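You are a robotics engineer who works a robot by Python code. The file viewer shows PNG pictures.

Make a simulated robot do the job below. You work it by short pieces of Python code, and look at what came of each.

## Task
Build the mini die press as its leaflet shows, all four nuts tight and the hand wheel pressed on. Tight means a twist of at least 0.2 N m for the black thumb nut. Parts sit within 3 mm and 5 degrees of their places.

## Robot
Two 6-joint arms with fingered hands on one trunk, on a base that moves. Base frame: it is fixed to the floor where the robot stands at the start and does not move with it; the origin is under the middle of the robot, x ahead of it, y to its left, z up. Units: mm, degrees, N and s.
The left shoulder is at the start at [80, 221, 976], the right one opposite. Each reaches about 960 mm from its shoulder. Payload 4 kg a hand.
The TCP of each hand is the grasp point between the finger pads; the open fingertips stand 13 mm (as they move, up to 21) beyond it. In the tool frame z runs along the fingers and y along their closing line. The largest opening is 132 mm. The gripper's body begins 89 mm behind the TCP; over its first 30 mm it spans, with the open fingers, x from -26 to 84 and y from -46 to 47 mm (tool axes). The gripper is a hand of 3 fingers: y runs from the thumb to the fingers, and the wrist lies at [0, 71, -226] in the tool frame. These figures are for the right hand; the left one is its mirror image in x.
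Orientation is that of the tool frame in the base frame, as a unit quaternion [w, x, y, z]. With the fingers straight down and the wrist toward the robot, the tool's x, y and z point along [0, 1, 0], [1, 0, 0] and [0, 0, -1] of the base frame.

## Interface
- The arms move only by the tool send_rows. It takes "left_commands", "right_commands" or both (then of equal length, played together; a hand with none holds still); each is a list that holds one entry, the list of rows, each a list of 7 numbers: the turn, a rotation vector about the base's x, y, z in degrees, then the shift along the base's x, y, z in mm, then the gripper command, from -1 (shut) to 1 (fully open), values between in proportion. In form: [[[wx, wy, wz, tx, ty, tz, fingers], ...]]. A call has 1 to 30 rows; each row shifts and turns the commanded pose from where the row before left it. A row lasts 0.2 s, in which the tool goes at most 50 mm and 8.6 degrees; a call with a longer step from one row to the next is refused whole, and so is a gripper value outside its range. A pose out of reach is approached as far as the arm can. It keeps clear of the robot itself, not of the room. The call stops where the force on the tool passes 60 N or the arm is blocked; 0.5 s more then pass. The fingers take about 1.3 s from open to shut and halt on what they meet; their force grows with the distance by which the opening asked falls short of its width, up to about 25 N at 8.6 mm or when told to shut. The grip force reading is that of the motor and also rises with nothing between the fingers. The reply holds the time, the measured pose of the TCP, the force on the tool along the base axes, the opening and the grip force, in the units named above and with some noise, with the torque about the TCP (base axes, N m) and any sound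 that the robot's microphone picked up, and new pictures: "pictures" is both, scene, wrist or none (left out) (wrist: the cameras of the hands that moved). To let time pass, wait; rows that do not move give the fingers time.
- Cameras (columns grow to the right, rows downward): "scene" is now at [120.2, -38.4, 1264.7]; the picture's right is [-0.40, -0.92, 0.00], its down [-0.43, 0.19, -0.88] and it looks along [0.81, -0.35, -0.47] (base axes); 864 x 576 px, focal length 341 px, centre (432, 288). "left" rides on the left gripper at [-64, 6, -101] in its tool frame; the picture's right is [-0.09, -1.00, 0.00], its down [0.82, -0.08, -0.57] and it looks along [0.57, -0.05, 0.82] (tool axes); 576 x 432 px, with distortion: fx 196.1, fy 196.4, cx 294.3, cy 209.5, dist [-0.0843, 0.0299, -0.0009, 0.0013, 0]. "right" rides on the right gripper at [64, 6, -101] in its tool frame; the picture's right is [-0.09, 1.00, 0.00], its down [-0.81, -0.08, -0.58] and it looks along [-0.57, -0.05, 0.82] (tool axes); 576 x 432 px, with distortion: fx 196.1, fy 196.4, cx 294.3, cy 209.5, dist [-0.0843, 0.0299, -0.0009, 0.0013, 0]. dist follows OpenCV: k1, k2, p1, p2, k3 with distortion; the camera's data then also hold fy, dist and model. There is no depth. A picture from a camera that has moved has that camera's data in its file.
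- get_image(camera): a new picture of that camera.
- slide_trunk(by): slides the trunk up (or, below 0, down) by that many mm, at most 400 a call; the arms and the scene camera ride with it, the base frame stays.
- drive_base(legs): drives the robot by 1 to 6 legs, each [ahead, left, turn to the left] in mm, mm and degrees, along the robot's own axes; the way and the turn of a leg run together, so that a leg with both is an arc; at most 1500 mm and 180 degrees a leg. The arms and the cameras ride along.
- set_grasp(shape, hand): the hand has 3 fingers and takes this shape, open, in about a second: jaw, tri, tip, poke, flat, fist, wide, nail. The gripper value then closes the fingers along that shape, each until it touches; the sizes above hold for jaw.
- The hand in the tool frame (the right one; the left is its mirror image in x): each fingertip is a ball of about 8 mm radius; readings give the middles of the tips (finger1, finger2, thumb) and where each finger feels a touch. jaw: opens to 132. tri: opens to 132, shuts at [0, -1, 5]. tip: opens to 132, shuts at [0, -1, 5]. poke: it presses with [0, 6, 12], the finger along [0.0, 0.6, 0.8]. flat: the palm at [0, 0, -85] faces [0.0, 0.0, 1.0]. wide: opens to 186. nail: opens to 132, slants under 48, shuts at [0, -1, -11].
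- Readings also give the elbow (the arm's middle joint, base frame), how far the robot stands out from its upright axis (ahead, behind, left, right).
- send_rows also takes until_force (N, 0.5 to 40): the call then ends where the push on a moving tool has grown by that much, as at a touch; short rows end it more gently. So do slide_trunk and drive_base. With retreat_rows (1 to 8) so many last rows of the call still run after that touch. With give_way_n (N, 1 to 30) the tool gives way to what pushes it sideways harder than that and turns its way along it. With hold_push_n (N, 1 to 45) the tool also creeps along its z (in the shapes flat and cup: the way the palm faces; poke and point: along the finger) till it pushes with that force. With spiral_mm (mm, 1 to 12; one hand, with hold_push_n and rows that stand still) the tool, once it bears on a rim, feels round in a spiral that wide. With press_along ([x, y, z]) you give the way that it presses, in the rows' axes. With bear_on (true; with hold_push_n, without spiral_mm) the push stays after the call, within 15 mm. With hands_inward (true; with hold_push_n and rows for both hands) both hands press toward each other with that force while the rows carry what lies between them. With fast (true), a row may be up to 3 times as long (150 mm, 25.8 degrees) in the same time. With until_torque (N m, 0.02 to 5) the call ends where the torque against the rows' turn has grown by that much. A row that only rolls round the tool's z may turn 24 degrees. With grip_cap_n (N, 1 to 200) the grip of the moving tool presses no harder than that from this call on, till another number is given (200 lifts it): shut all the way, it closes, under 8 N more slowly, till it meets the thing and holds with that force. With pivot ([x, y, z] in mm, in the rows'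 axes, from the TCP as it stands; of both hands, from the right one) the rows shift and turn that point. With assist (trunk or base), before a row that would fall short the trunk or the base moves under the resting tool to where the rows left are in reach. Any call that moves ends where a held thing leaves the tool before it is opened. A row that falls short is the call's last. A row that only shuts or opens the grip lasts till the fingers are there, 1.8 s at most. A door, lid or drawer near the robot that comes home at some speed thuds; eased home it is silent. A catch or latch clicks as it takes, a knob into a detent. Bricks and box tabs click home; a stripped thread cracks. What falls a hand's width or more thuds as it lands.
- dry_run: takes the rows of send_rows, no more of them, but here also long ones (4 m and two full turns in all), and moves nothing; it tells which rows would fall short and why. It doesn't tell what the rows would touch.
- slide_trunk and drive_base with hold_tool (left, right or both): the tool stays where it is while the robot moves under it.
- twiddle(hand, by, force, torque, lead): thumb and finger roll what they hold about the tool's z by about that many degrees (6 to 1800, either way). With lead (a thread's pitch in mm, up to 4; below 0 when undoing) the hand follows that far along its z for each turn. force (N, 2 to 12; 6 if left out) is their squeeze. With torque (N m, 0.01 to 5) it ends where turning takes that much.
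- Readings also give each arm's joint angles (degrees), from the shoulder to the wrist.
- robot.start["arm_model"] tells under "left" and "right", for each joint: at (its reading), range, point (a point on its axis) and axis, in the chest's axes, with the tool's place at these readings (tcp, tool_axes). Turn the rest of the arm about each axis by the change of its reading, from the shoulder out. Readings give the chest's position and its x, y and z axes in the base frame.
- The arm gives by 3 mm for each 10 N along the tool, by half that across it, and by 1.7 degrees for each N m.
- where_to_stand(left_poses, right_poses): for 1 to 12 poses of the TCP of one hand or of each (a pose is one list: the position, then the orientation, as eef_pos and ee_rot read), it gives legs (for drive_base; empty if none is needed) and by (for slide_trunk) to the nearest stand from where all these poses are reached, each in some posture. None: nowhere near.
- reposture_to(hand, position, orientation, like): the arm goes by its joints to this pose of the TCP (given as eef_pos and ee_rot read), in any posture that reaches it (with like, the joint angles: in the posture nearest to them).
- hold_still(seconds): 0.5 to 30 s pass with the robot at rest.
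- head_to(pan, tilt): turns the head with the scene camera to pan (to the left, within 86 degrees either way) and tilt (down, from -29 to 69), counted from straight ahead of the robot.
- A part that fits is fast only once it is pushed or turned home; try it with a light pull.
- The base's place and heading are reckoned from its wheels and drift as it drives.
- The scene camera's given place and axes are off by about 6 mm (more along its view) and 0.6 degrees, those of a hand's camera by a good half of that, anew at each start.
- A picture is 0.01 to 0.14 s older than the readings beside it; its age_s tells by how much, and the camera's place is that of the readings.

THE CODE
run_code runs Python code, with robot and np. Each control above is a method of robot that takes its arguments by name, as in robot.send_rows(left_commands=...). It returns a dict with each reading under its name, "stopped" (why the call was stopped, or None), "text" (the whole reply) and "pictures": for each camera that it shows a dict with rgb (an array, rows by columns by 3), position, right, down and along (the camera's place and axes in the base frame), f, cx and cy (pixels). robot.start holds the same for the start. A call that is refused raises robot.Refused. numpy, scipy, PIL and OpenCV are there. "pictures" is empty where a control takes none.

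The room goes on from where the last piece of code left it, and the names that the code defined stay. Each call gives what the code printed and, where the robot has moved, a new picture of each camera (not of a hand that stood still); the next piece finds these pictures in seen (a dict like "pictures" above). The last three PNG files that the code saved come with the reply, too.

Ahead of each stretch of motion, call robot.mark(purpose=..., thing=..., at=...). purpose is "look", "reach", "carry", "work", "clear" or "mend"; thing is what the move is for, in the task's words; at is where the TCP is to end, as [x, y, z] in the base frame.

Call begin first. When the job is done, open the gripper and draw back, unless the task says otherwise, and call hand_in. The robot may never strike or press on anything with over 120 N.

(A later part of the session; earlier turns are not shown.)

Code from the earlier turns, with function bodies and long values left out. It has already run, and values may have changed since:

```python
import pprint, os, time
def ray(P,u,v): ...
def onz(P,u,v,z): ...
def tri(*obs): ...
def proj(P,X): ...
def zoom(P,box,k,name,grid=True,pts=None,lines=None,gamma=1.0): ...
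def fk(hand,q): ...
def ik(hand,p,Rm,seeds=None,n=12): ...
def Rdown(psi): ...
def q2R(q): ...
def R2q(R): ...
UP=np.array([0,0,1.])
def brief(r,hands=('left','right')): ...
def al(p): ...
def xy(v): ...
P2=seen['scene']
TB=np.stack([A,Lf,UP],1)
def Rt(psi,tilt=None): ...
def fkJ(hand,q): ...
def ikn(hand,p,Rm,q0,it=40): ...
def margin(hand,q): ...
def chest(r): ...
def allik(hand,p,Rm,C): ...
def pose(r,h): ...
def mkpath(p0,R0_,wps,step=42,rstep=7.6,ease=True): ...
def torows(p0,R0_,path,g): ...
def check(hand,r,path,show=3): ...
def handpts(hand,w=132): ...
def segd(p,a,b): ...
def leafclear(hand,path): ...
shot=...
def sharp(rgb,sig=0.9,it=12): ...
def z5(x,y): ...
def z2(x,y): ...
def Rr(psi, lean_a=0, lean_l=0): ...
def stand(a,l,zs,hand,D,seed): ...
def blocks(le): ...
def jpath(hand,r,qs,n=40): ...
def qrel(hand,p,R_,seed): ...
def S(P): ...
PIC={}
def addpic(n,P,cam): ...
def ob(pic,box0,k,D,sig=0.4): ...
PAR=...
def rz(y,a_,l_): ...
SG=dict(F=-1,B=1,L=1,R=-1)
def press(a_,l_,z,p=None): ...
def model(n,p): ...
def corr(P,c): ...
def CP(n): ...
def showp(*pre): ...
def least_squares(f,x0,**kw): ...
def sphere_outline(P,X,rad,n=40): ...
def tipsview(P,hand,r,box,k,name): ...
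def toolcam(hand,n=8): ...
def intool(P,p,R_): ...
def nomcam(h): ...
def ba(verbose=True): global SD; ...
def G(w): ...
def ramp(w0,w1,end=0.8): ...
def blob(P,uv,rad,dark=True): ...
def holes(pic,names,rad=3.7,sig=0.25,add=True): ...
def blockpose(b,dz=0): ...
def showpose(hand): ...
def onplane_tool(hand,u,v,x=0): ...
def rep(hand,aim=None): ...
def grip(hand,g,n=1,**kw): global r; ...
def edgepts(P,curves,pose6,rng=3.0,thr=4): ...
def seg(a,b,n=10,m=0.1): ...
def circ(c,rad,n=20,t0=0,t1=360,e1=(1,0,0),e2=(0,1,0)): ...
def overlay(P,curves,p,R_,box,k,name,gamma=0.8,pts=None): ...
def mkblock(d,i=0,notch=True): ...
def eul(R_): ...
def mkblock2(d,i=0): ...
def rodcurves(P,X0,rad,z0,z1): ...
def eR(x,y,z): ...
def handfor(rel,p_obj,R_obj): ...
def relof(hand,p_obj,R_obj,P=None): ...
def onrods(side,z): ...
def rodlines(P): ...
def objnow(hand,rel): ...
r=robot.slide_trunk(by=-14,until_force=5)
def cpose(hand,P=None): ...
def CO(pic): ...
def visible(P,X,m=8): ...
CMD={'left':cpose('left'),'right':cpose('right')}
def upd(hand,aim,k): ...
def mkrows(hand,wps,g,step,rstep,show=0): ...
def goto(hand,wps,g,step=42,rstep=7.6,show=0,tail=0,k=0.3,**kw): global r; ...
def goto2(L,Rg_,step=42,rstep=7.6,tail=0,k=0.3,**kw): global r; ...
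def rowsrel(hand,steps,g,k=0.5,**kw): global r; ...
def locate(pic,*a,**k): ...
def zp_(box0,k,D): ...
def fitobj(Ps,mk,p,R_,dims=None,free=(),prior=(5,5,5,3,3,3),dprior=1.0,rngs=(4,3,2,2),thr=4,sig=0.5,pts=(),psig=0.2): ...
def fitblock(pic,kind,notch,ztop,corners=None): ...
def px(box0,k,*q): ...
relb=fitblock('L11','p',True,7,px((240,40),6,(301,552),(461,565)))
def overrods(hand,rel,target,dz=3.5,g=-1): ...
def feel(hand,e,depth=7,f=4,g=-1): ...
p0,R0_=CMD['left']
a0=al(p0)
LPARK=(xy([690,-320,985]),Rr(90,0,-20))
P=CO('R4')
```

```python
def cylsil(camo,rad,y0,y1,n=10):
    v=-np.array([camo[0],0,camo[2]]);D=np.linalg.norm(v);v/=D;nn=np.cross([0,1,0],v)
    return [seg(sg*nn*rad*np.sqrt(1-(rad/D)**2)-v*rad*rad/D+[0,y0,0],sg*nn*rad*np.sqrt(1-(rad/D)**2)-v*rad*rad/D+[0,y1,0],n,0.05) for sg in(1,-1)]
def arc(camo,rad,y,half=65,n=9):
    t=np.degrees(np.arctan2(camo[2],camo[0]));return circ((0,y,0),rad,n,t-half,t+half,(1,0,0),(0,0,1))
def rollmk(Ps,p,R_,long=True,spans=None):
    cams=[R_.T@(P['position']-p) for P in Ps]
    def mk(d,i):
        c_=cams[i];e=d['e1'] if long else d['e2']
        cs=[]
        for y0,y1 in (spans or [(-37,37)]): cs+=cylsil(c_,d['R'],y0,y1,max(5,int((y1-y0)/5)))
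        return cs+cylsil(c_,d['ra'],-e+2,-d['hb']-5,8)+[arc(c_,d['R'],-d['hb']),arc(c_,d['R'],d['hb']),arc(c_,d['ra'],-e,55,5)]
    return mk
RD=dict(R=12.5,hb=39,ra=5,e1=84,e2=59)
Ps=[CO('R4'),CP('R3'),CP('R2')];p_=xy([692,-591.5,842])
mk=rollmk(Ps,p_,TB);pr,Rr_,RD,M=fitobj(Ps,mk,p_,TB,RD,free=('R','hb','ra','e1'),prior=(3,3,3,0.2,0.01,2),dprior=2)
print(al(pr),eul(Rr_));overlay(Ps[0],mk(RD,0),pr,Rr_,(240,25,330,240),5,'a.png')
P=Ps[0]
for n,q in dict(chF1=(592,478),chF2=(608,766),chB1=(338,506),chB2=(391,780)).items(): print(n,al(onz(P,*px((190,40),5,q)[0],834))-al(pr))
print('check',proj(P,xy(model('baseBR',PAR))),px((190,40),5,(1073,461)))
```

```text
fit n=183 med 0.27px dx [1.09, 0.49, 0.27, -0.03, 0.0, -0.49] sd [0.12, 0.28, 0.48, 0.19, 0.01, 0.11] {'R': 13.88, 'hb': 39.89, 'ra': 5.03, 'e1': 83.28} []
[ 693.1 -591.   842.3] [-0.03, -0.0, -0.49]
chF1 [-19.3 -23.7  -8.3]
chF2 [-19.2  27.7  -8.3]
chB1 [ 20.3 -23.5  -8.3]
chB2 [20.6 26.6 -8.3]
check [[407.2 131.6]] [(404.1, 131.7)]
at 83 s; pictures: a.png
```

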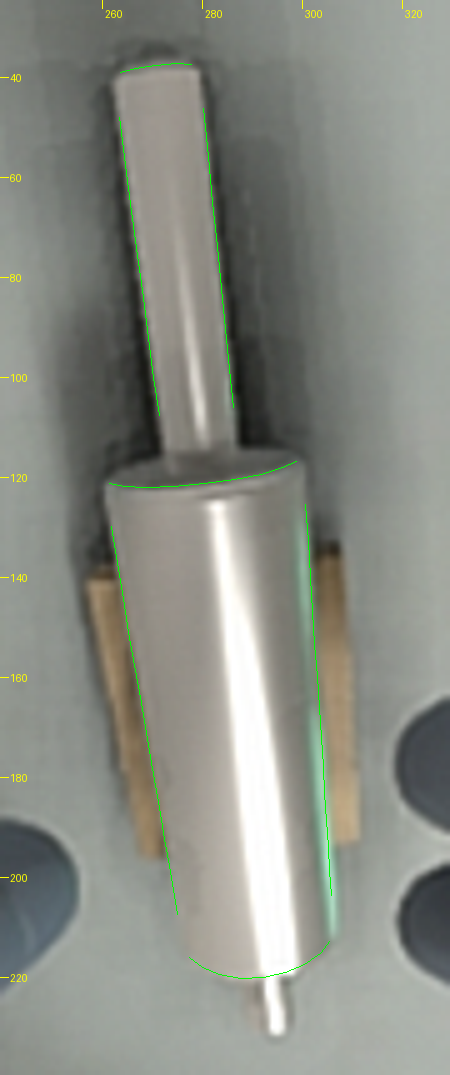

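```python
pg=pr+[0,0,5.6];Rg=Rr(180-0.4)
goto('right',[(pg+[0,0,4],Rg),(pg,Rg)],G(40),step=14,tail=1)
grip('right',-1,2);print(r['right_joint angles'])
addpic('R5',shot('right',4),'right')
```

```text
t 84.2 right stopped:None F [ 0.6  0.1 -0.9] T [-0.02, -0.0, 0.0] w 39.1 g 0.1 at [693.01, -591.45, 846.38] err [-0.08, -0.44, -1.49] rot [0.0, 0.2, 0.25]
t 85.6 right stopped:None F [-1.9  0.2  4.3] T [-0.01, 0.11, -0.05] w 28.4 g 9.2 at [691.79, -592.61, 850.53]
  > right_touch: [[12.0, 19.6, 10.8], [-11.0, 17.8, 11.0], [0.2, -14.8, 6.2]]
  tips [[12.0, 20.6, 3.9], [-11.9, 20.0, 3.4], [-0.1, -20.1, 3.0]]
[18.5, 20.6, 0.0, 85.1, 12.7, -67.7, 160.5]
at 86 s; pictures: scene, right
```

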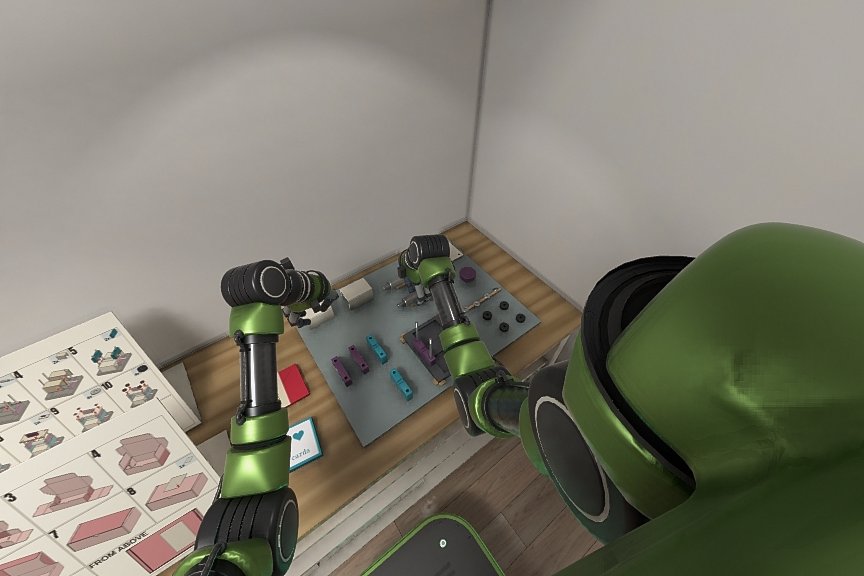

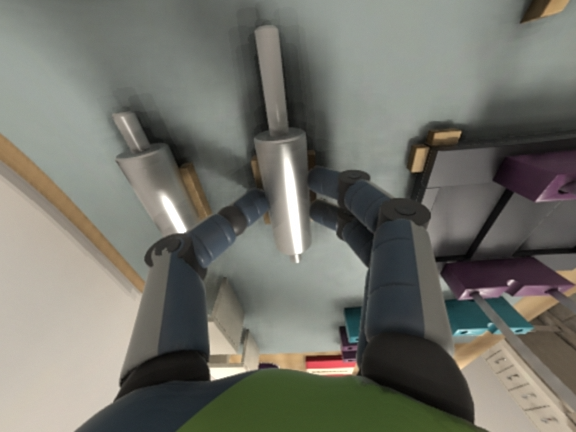

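```python
CMD['right']=cpose('right')
robot.mark(purpose="carry", thing="long roller into the notches", at=list(xy([524,-551,878])))
rowsrel('right',[(0,0,3),(0,0,5),(0,0,5),(0,0,0),(0,0,0),(0,0,0)],-1);print(r['right_fingertips'])
addpic('R6',shot('right',4),'right')
def fitroll(pic,long=True,z=9,ov=(235,15,335,280)):
    P=CO(pic);ph,Rh=cpose('right',PIC[pic][0]);p_=ph+Rh@[0,0,z];R0r=Rh@Rdown(180).T
    mk=rollmk([P],p_,R0r,long,[(-38,-24),(10,38)])
    pr,Rr_,d,M=fitobj([P],mk,p_,R0r,RD,prior=(2,3,3,2,0.01,2),rngs=(5,3,2,2))
    overlay(P,mk(d,0),pr,Rr_,ov,4,'a.png');rel=(Rh.T@(pr-ph),Rh.T@Rr_);print('roller',al(pr),eul(Rr_),'in tool',rel[0]);return rel
relr=fitroll('R5');relr=fitroll('R6')
```

```text
t 87.5 right stopped:None F [-0.7  0.6  1.8] T [0.02, 0.02, 0.06] w 16.8 g 5.1 at [692.61, -591.82, 862.57] err [0.82, 0.79, -0.96] rot [-0.06, -0.1, 0.1]
  > right_touch: [[10.5, 11.2, 10.9], [-11.2, 11.5, 10.9], [0.4, -7.4, 9.4]]
[[12.5, 14.4, 4.5], [-11.1, 13.9, 4.1], [-0.7, -13.2, 2.3]]
fit n=56 med 0.20px dx [-0.01, 0.08, 1.96, 0.07, 0.0, -0.25] sd [0.09, 0.07, 0.21, 0.22, 0.01, 0.09] {} []
roller [ 691.8 -592.5  843.5] [0.02, 0.14, -0.5] in tool [-0.1  0.   7. ]
fit n=50 med 0.18px dx [-0.42, 0.14, -8.15, 2.3, -0.0, 0.2] sd [0.13, 0.08, 0.36, 0.32, 0.01, 0.14] {} []
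roller [ 692.2 -591.7  845.4] [2.19, 0.03, 0.05] in tool [-0.1  0.4 17.1]
at 87 s; pictures: scene, right, a.png
```

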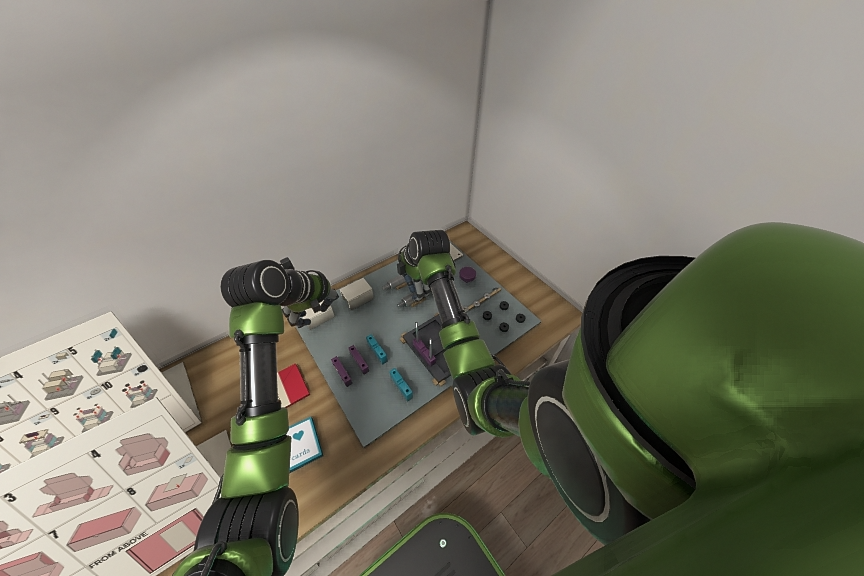

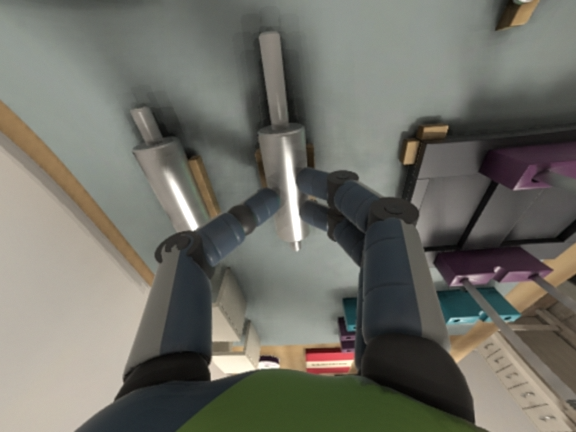

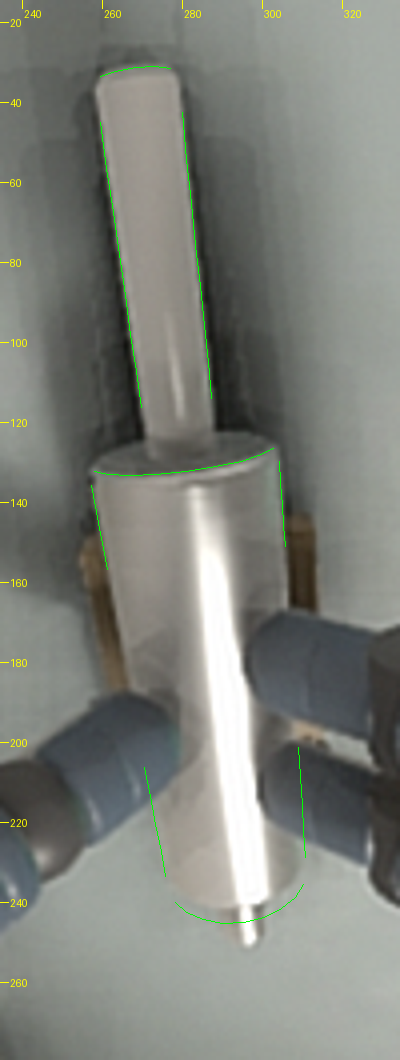

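```python
zoom(S(CO('R5')),(105,100,335,270),6,'a.png',gamma=0.7)
zoom(S(CO('L12')),(435,105,565,225),9,'b.png',gamma=0.8)
zoom(P2,(695,335,785,375),14,'c.png')
```

```text
at 87 s; pictures: a.png, b.png, c.png
```

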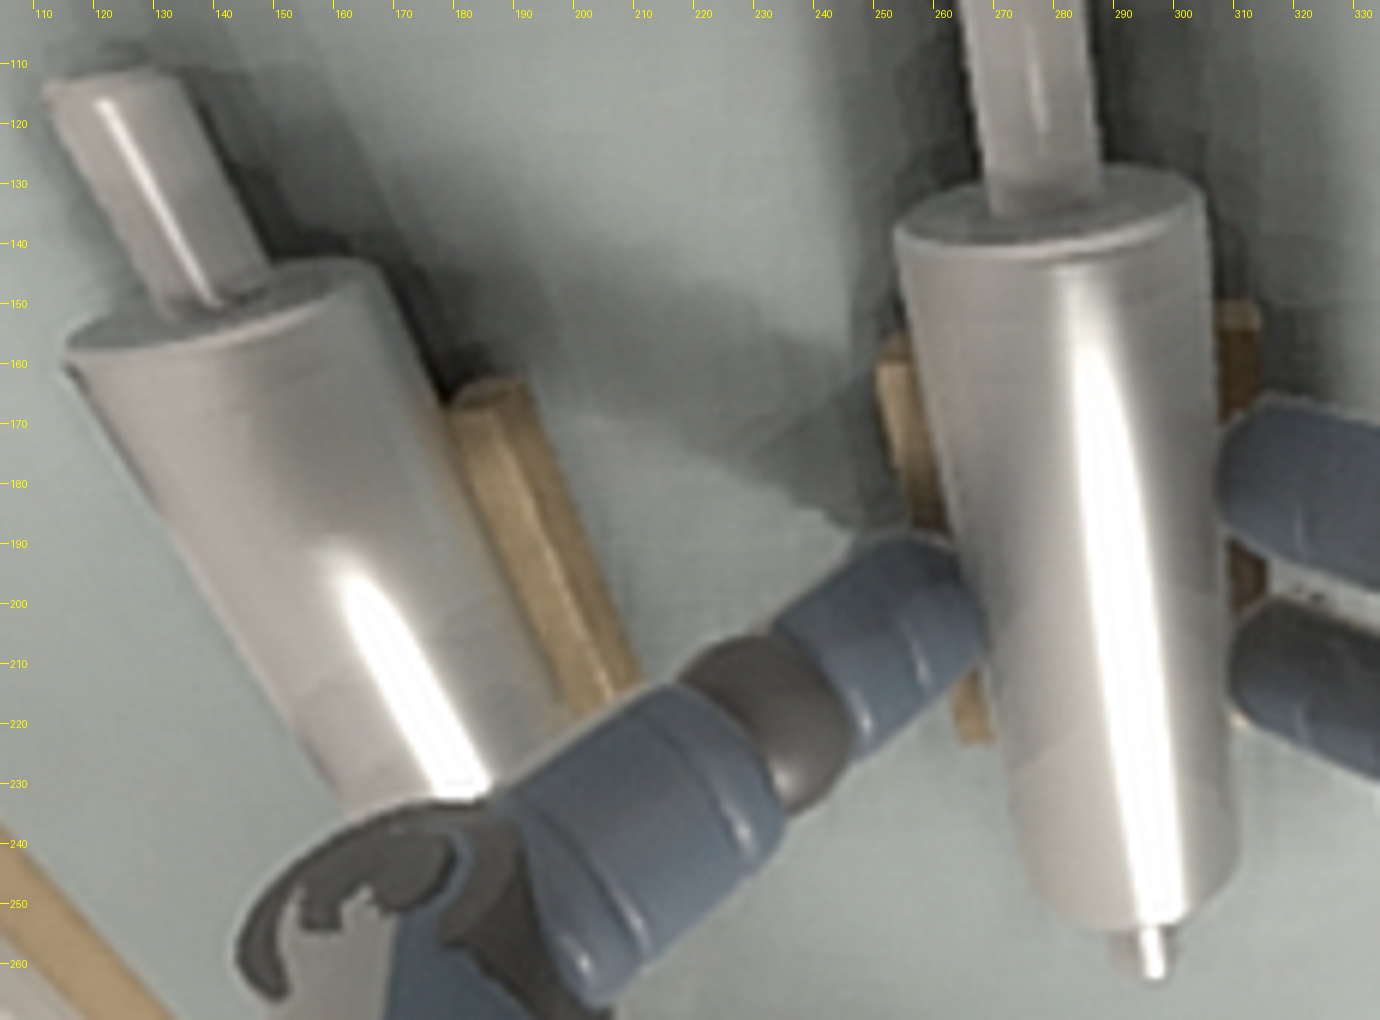

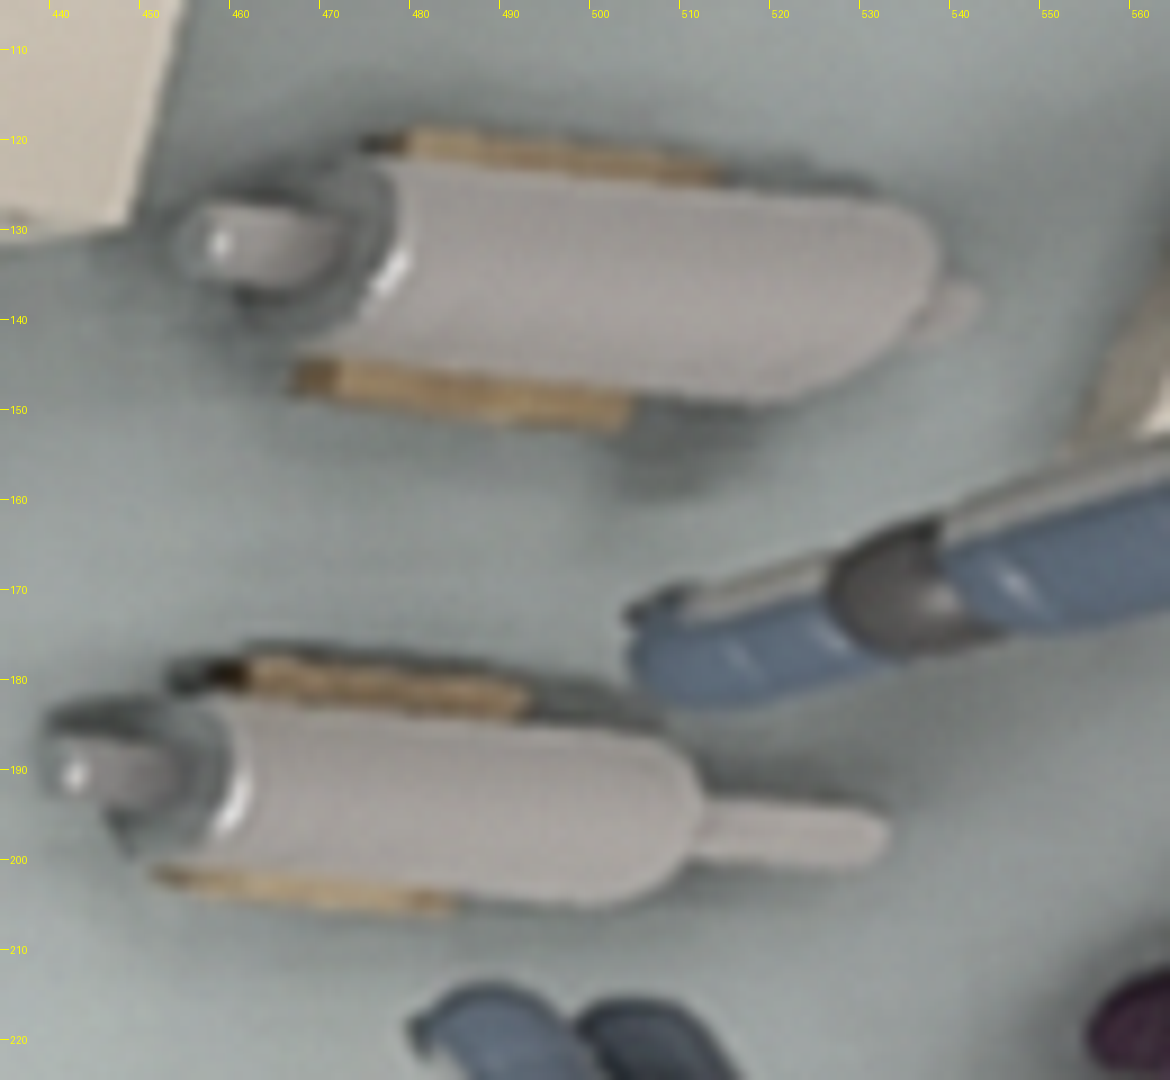

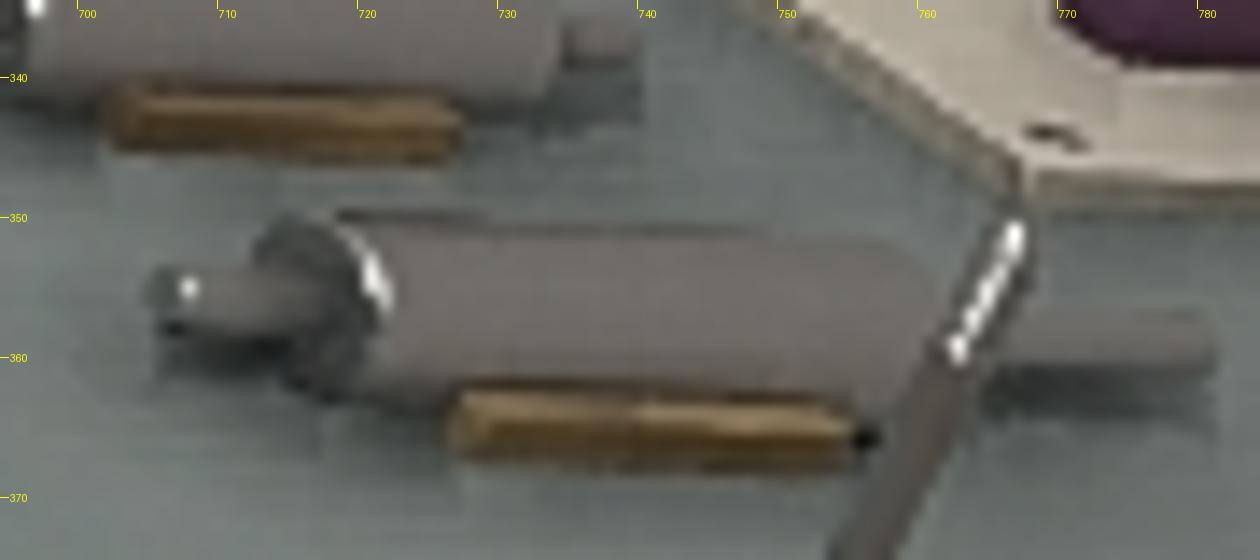

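```python
def vert(P,top,bot,z0):
    B=onz(P,*bot,z0);o,d=ray(P,*top);t=np.linalg.lstsq(np.stack([d,-UP],1),B-o,rcond=None)[0];return al(B),t[1]
P=CO('R5');print(vert(P,*px((105,100),6,(490,406),(524,379)),828.7))
print(vert(P,*px((105,100),6,(1260,330),(1256,300)),828.7))
P=CO('R4');print(vert(P,*px((190,40),5,(84,536),(100,520)),828.7))
P=CO('L12');print(vert(P,*px((435,105),9,(333,398),(286,394)),828.7),vert(P,*px((435,105),9,(410,129),(362,137)),828.7))
print(tri((CO('R5'),*px((105,100),6,(490,406))[0]),(CO('L12'),*px((435,105),9,(630,427))[0])))
print(al(tri((CO('R5'),*px((105,100),6,(1260,330))[0]),(CO('L12'),*px((435,105),9,(455,912))[0]))[0]),al(tri((CO('R5'),*px((105,100),6,(877,365))[0]),(CO('L12'),*px((435,105),9,(530,690))[0]))[0]))
```

```text
(array([ 753.6, -616.3,  828.7]), np.float64(8.032108568799245))
(array([ 672.1, -616.3,  828.7]), np.float64(8.866707880752575))
(array([ 754. , -615.4,  828.7]), np.float64(7.704024476018918))
(array([ 754.5, -567.9,  828.7]), np.float64(8.52853989676851)) (array([ 793.1, -568.3,  828.7]), np.float64(7.693424242350611))
(array([ 920.6, -317.6,  838.5]), [0.6, 0.6])
[ 673.5 -616.7  838.8] [ 711.6 -616.8  838.1]
at 87 s; pictures: none, as the robot has not moved
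```

```python
robot.mark(purpose="mend", thing="long roller (grip again)", at=list(pr+[0,0,7]))
grip('right',G(33),1)
CMD['right']=cpose('right');a0=al(CMD['right'][0])
rowsrel('right',[(692.4-a0[0],-592.6-a0[1],-3),(0,0,-3)]+[(0,0,-1.5)]*6,G(33),until_force=2)
print(r['right_fingertips'])
```

```text
t 88.6 right stopped:None F [ 0.8 -0.3 -0.4] T [0.01, -0.01, 0.0] w 32.1 g 0.0 at [692.64, -591.95, 860.86]
  tips [[12.2, 23.9, 4.8], [-11.8, 22.8, 5.3], [0.4, -25.4, 4.0]]
t 90.9 right stopped:stopped in row 8 (right hand): the force on the tool changed by as much as was asked; the commanded pose now lies on the row's line, as far along as the tool got F [-0.6  0.3  1.2] T [0.0, 0.01, -0.02] w 33.1 g 0.0 at [692.32, -592.79, 848.04] err [-0.08, -0.19, 2.18] rot [-0.1, 0.08, -0.06]
  > right_touch: [[12.1, 20.1, 10.3], [-11.4, 20.2, 9.3], -]
  > stopped in row 8 (right hand): the force on the tool changed by as much as was asked; the commanded pose now lies on the row's line, as far along as the tool got
[[12.1, 25.3, 5.5], [-12.7, 24.4, 6.3], [0.8, -26.0, 4.2]]
at 91 s; pictures: scene, right
```

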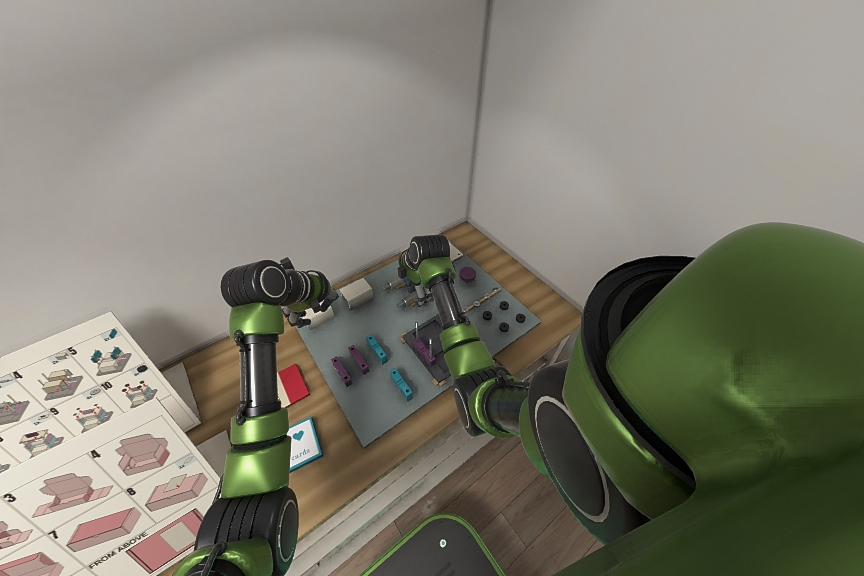

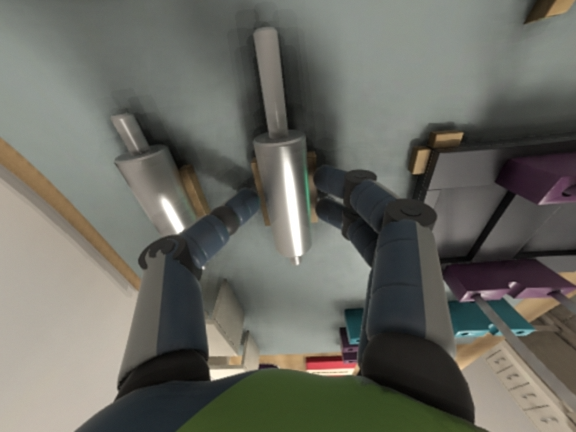

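```python
rowsrel('right',[(0.3,0,3.0),(0,0,0)],G(33))
grip('right',-1,3)
```

```text
t 91.5 right stopped:None F [0.9 0.  0.3] T [0.01, 0.01, 0.0] w 32.2 g 0.2 at [693.49, -592.37, 850.93] err [0.87, 0.42, -0.11] rot [0.16, -0.07, 0.05]
t 92.8 right stopped:None F [-1.6  0.2  0.8] T [0.01, 0.08, -0.02] w 23.8 g 24.8 at [693.39, -591.58, 851.38]
  > right_touch: [[12.0, 18.1, 10.9], [-11.2, 18.4, 10.8], [-0.1, -12.2, 3.0]]
  tips [[12.0, 21.6, 6.2], [-12.6, 21.0, 5.8], [0.0, -18.4, 1.8]]
at 93 s; pictures: scene, right
```

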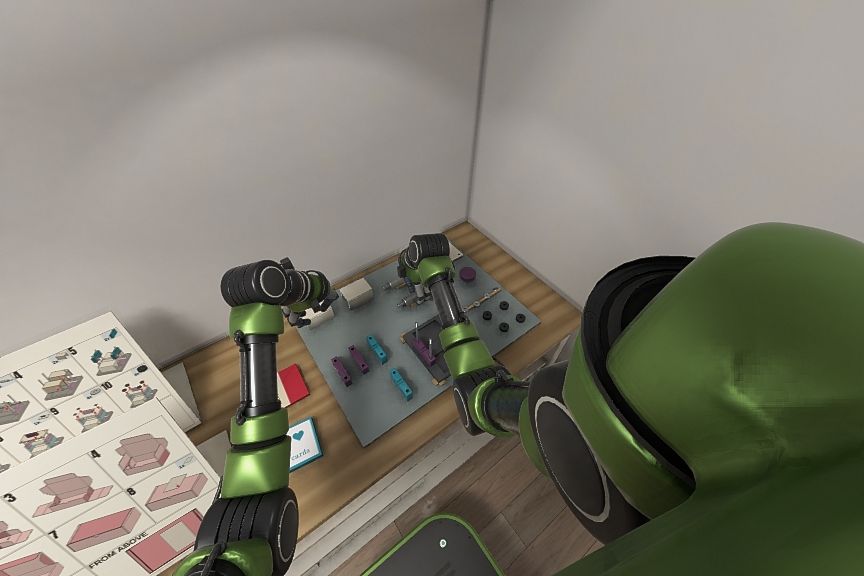

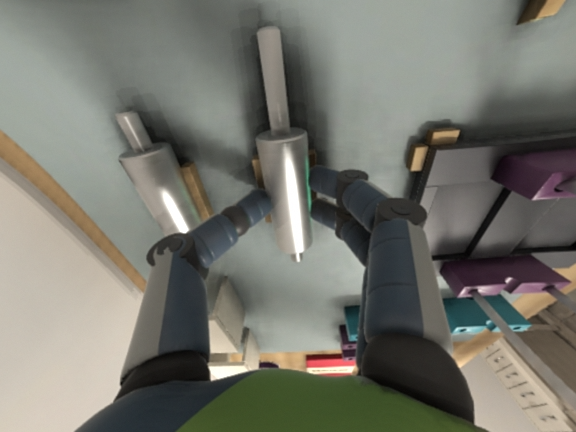

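```python
robot.mark(purpose="carry", thing="long roller into the notches", at=list(xy([524,-551,878])))
rowsrel('right',[(0,0,1),(0,0,2),(0,0,4),(0,0,5),(0,0,0),(0,0,0),(0,0,0)],-1);print(r['right_fingertips'])
addpic('R7',shot('right',4),'right');relr=fitroll('R7',z=8)
```

```text
t 94.3 right stopped:None F [-0.2  0.5 -3.8] T [-0.04, -0.02, 0.02] w 23.0 g 25.8 at [692.5, -592.62, 863.67] err [-0.56, -0.04, 0.69] rot [0.03, -0.07, 0.06]
  > right_touch: [[12.0, 13.5, 5.6], [-12.5, 13.7, 6.0], [0.2, -11.6, 5.6]]
[[12.4, 19.5, 5.2], [-12.2, 20.2, 4.8], [-0.2, -18.7, 2.6]]
fit n=55 med 0.16px dx [-0.44, 0.31, -1.26, 0.19, 0.0, -0.03] sd [0.1, 0.07, 0.19, 0.21, 0.01, 0.1] {} []
roller [ 692.  -592.3  854.4] [0.18, 0.13, -0.17] in tool [-0.3  0.4  9.3]
at 94 s; pictures: scene, right, a.png
```

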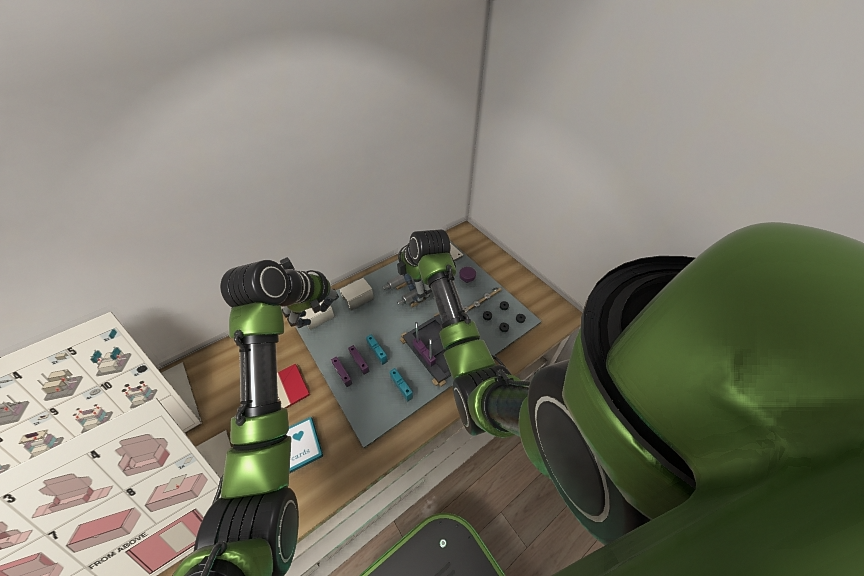

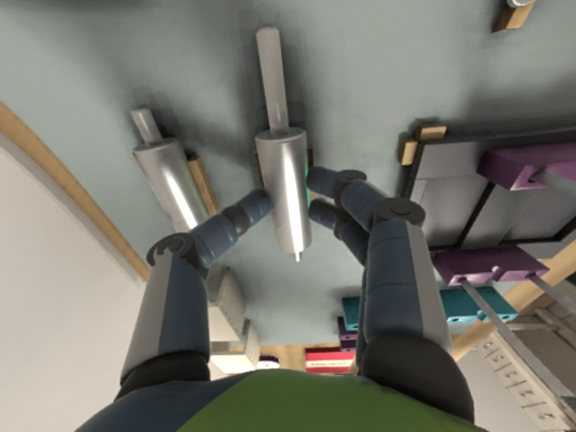

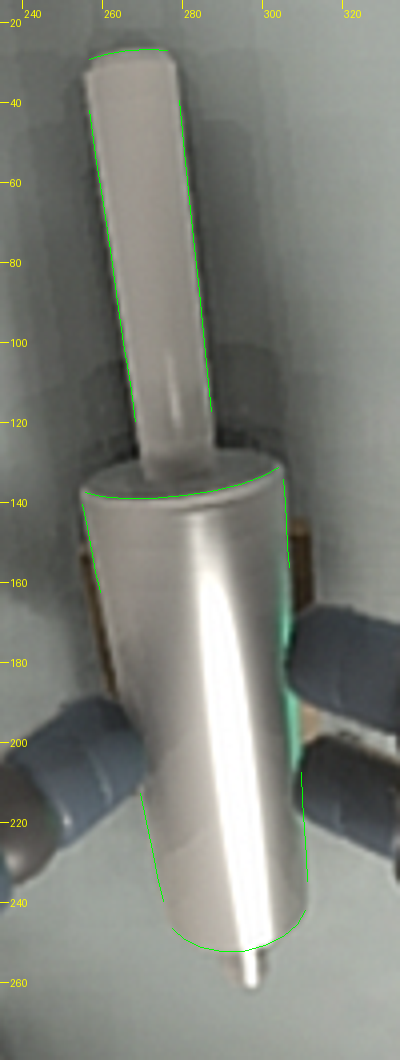

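```python
r=robot.hold_still(seconds=2);rep('right');print(r['right_fingertips'])
addpic('R8',shot('right',4),'right');relr2=fitroll('R8',z=9);os.remove('a.png')
```

```text
t 96.3 right stopped:None F [ 0.2  0.2 -3.8] T [0.03, -0.04, -0.02] w 22.8 g 24.9 at [692.48, -592.62, 863.47]
  > right_touch: [[11.8, 14.8, 6.6], [-11.6, 13.4, 5.9], [-0.3, -12.8, 5.3]]
[[11.9, 19.4, 4.1], [-11.5, 18.9, 5.3], [-0.2, -18.7, 2.6]]
fit n=57 med 0.22px dx [0.05, 0.33, -0.6, 0.14, 0.0, -0.09] sd [0.1, 0.08, 0.22, 0.22, 0.01, 0.1] {} []
roller [ 692.5 -592.3  853.9] [0.13, 0.14, -0.23] in tool [-0.3 -0.1  9.6]
at 96 s; pictures: scene
```

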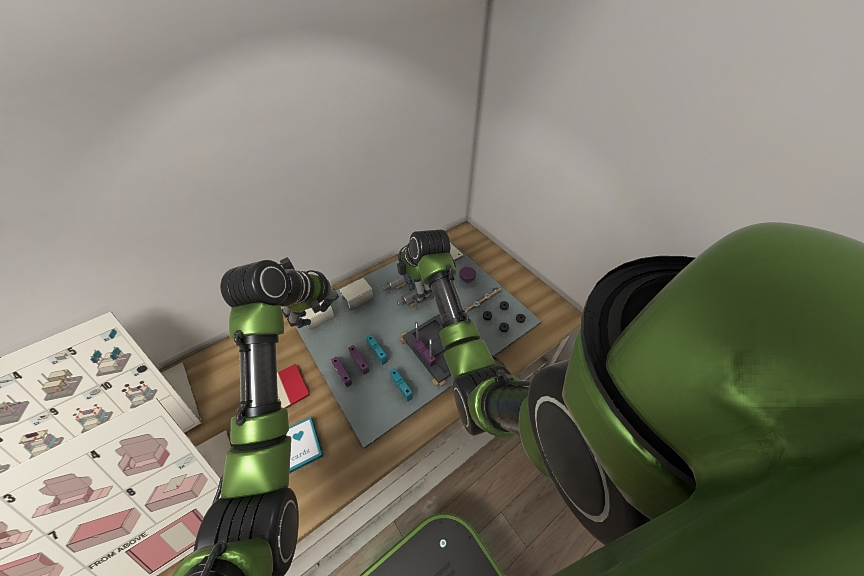

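```python
relr=relr2;p0,R0_=CMD['right'];a0=al(p0);Rg=Rr(180+PAR['yaw']);cc=press(0,0,0)
goto('right',[(xy([a0[0]-5,a0[1],905]),R0_),(xy([635,-570,980]),Rg),(xy([545,-553,992]),Rg),(xy([cc[0],cc[1],965]),Rg),(xy([cc[0],cc[1],899]),Rg)],-1,step=26,tail=1)
print(r['right_fingertips'])
addpic('R9',shot('right',6),'right');P=CO('R9')
relr=fitroll('R9',z=10)
def blk(side,z):
    c_=press(0,SG[side]*PAR['rl'],z);return [np.array([xy(c_+np.r_[rz(PAR['yaw'],x,y),0]) for x,y in((38,8),(38,-8),(-38,-8),(-38,8),(38,8))])]+[np.array([xy(c_+np.r_[rz(PAR['yaw'],x,y),0]) for y in(-8,8)]) for x in(-5.2,5.2)]
def dens(C,n=8): return np.vstack([seg(C[i],C[i+1],n,0) for i in range(len(C)-1)])
zoom(S(P),(170,40,400,300),5,'b.png',lines=[proj(P,dens(C)) for s_ in'LR' for C in blk(s_,869.5)]+rodlines(P),gamma=0.7)
```

```text
rows 14 min margin 6 max joint step 5
t 99.7 right stopped:None F [-0.2  0.6 -4.3] T [-0.0, -0.01, 0.01] w 22.8 g 25.2 at [525.24, -549.8, 897.93] err [1.15, 1.56, -1.07] rot [-0.07, -0.06, 0.06]
  > right_touch: [[11.6, 12.4, 5.8], [-12.3, 13.3, 6.2], [-0.2, -13.3, 6.1]]
[[12.1, 17.8, 4.9], [-12.0, 17.7, 4.8], [-0.2, -18.7, 2.6]]
fit n=57 med 0.20px dx [0.55, 0.34, -0.37, 0.75, 0.0, -0.06] sd [0.09, 0.07, 0.18, 0.2, 0.01, 0.09] {} []
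roller [ 525.8 -549.5  887.6] [0.68, -0.06, -0.23] in tool [-0.3 -0.6 10.4]
at 100 s; pictures: scene, right, a.png, b.png
```

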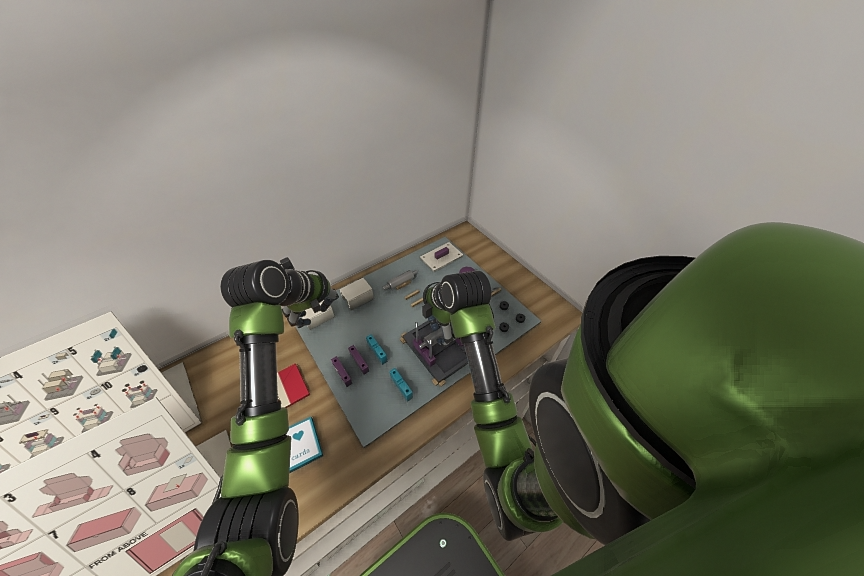

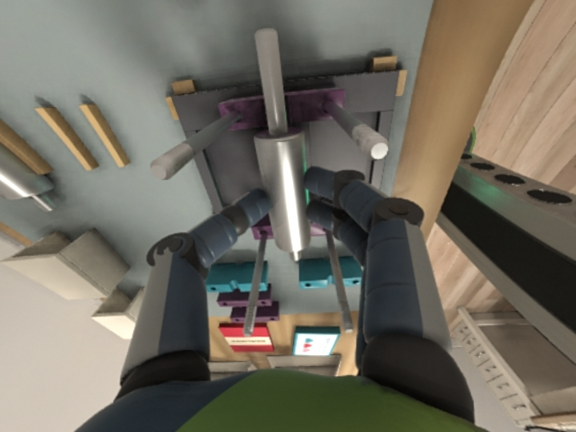

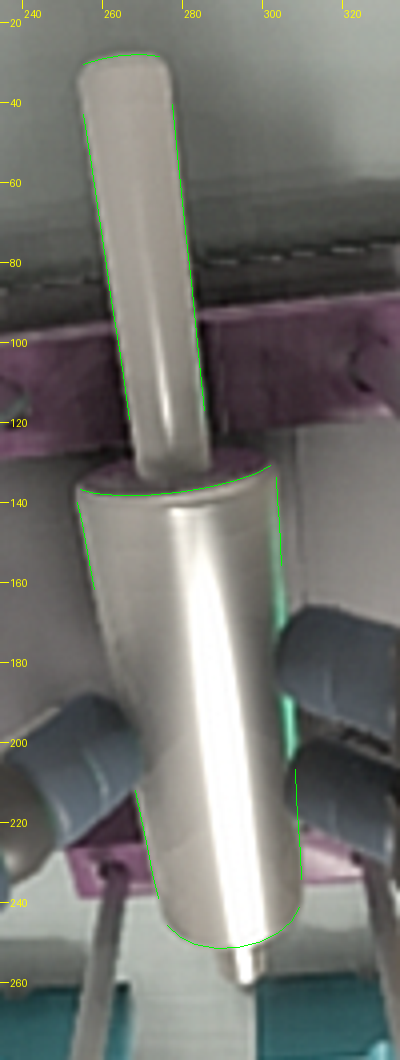

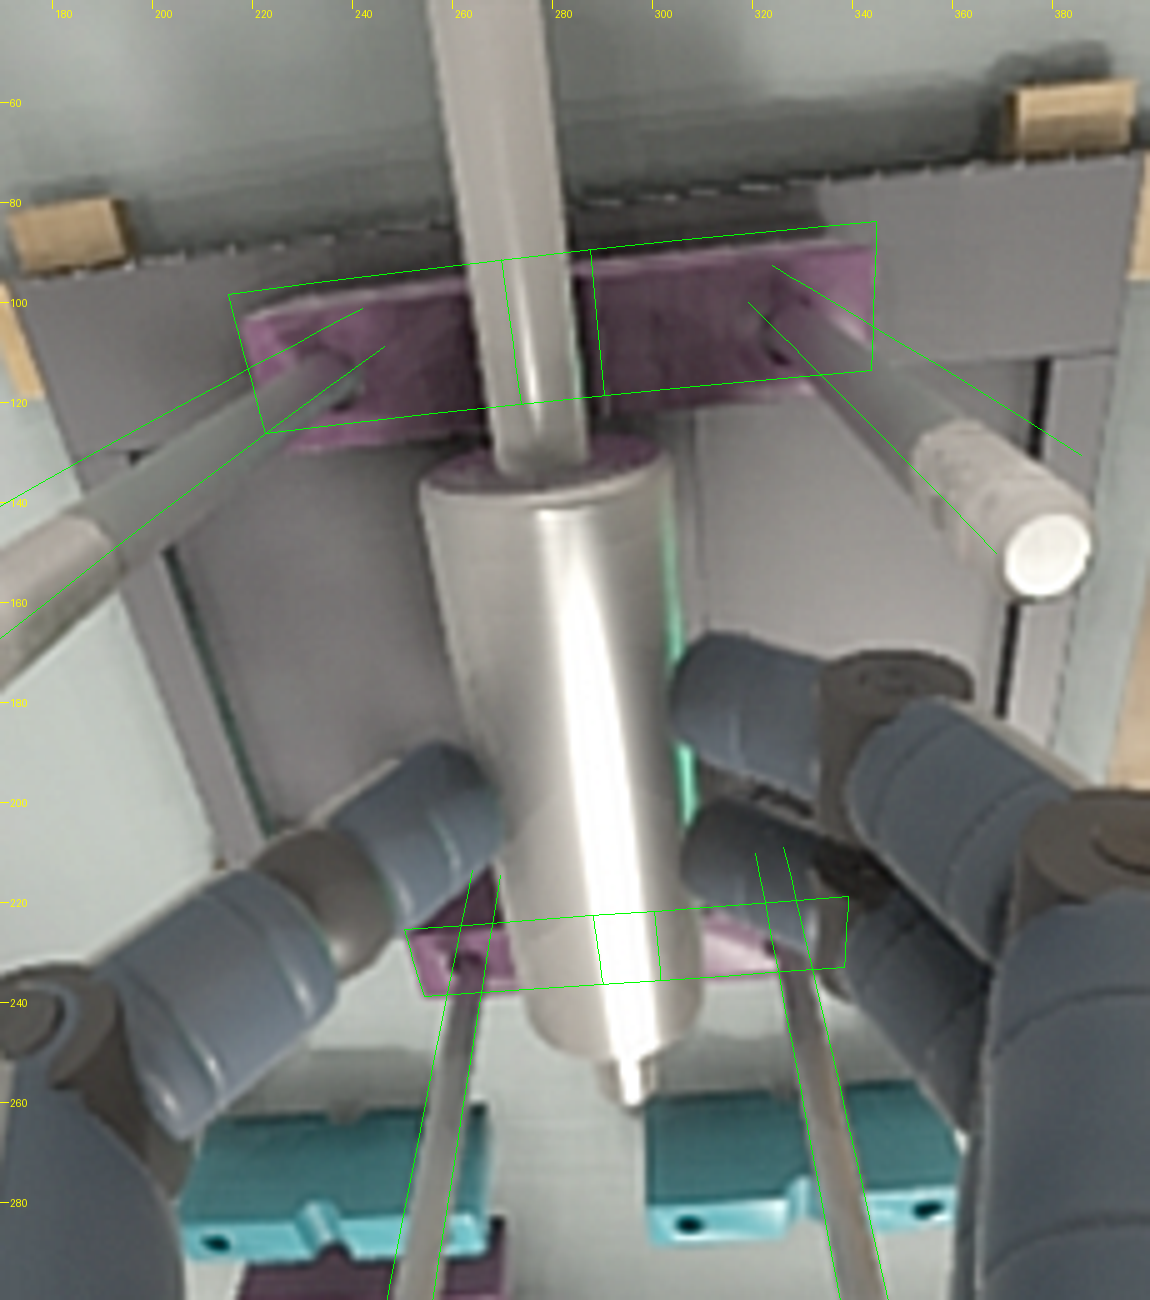

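```python
def pressmk(P,blocks=(),tops=True,zlo=-80):
    c_=TB.T@(P['position']-xy([PAR['ca'],PAR['cl'],PAR['zr']]))
    def mk(d,i):
        cs=[]
        for sa in(1,-1):
            for sl in(1,-1):
                X=np.array([sa*d['ra'],sl*d['rl'],0.]);v=X-c_;v[2]=0;D=np.linalg.norm(v);v/=D;n=np.cross(UP,v)
                for sg in(1,-1):
                    for rad,z0,z1,m in((2.65,zlo,-20,8),(2.95,-14,-2,5)):
                        o=X+sg*n*rad*np.sqrt(1-(rad/D)**2)-v*rad*rad/D;cs.append(seg(o+[0,0,z0],o+[0,0,z1],m,0))
        return cs
    return mk
locate('R9',['t1B','t1F','t2B'],extra=zp_((170,40),5,dict(topFR=(1046,555))),zprior=3);P=CO('R9')
zoom(S(P),(140,130,400,345),5,'a.png',lines=rodlines(P),pts=proj(P,[xy(model('top'+n,PAR)) for n in('FL','FR','BL','BR')]),gamma=0.8)
```

```text
locate R9 d [0.73, -2.51, 0.79] OFF [0.73, -2.51, 0.79] res [0.4, 0.8, 0.1, -0.0, 0.9, 0.5, -0.2, -0.1]
at 100 s; pictures: a.png
```

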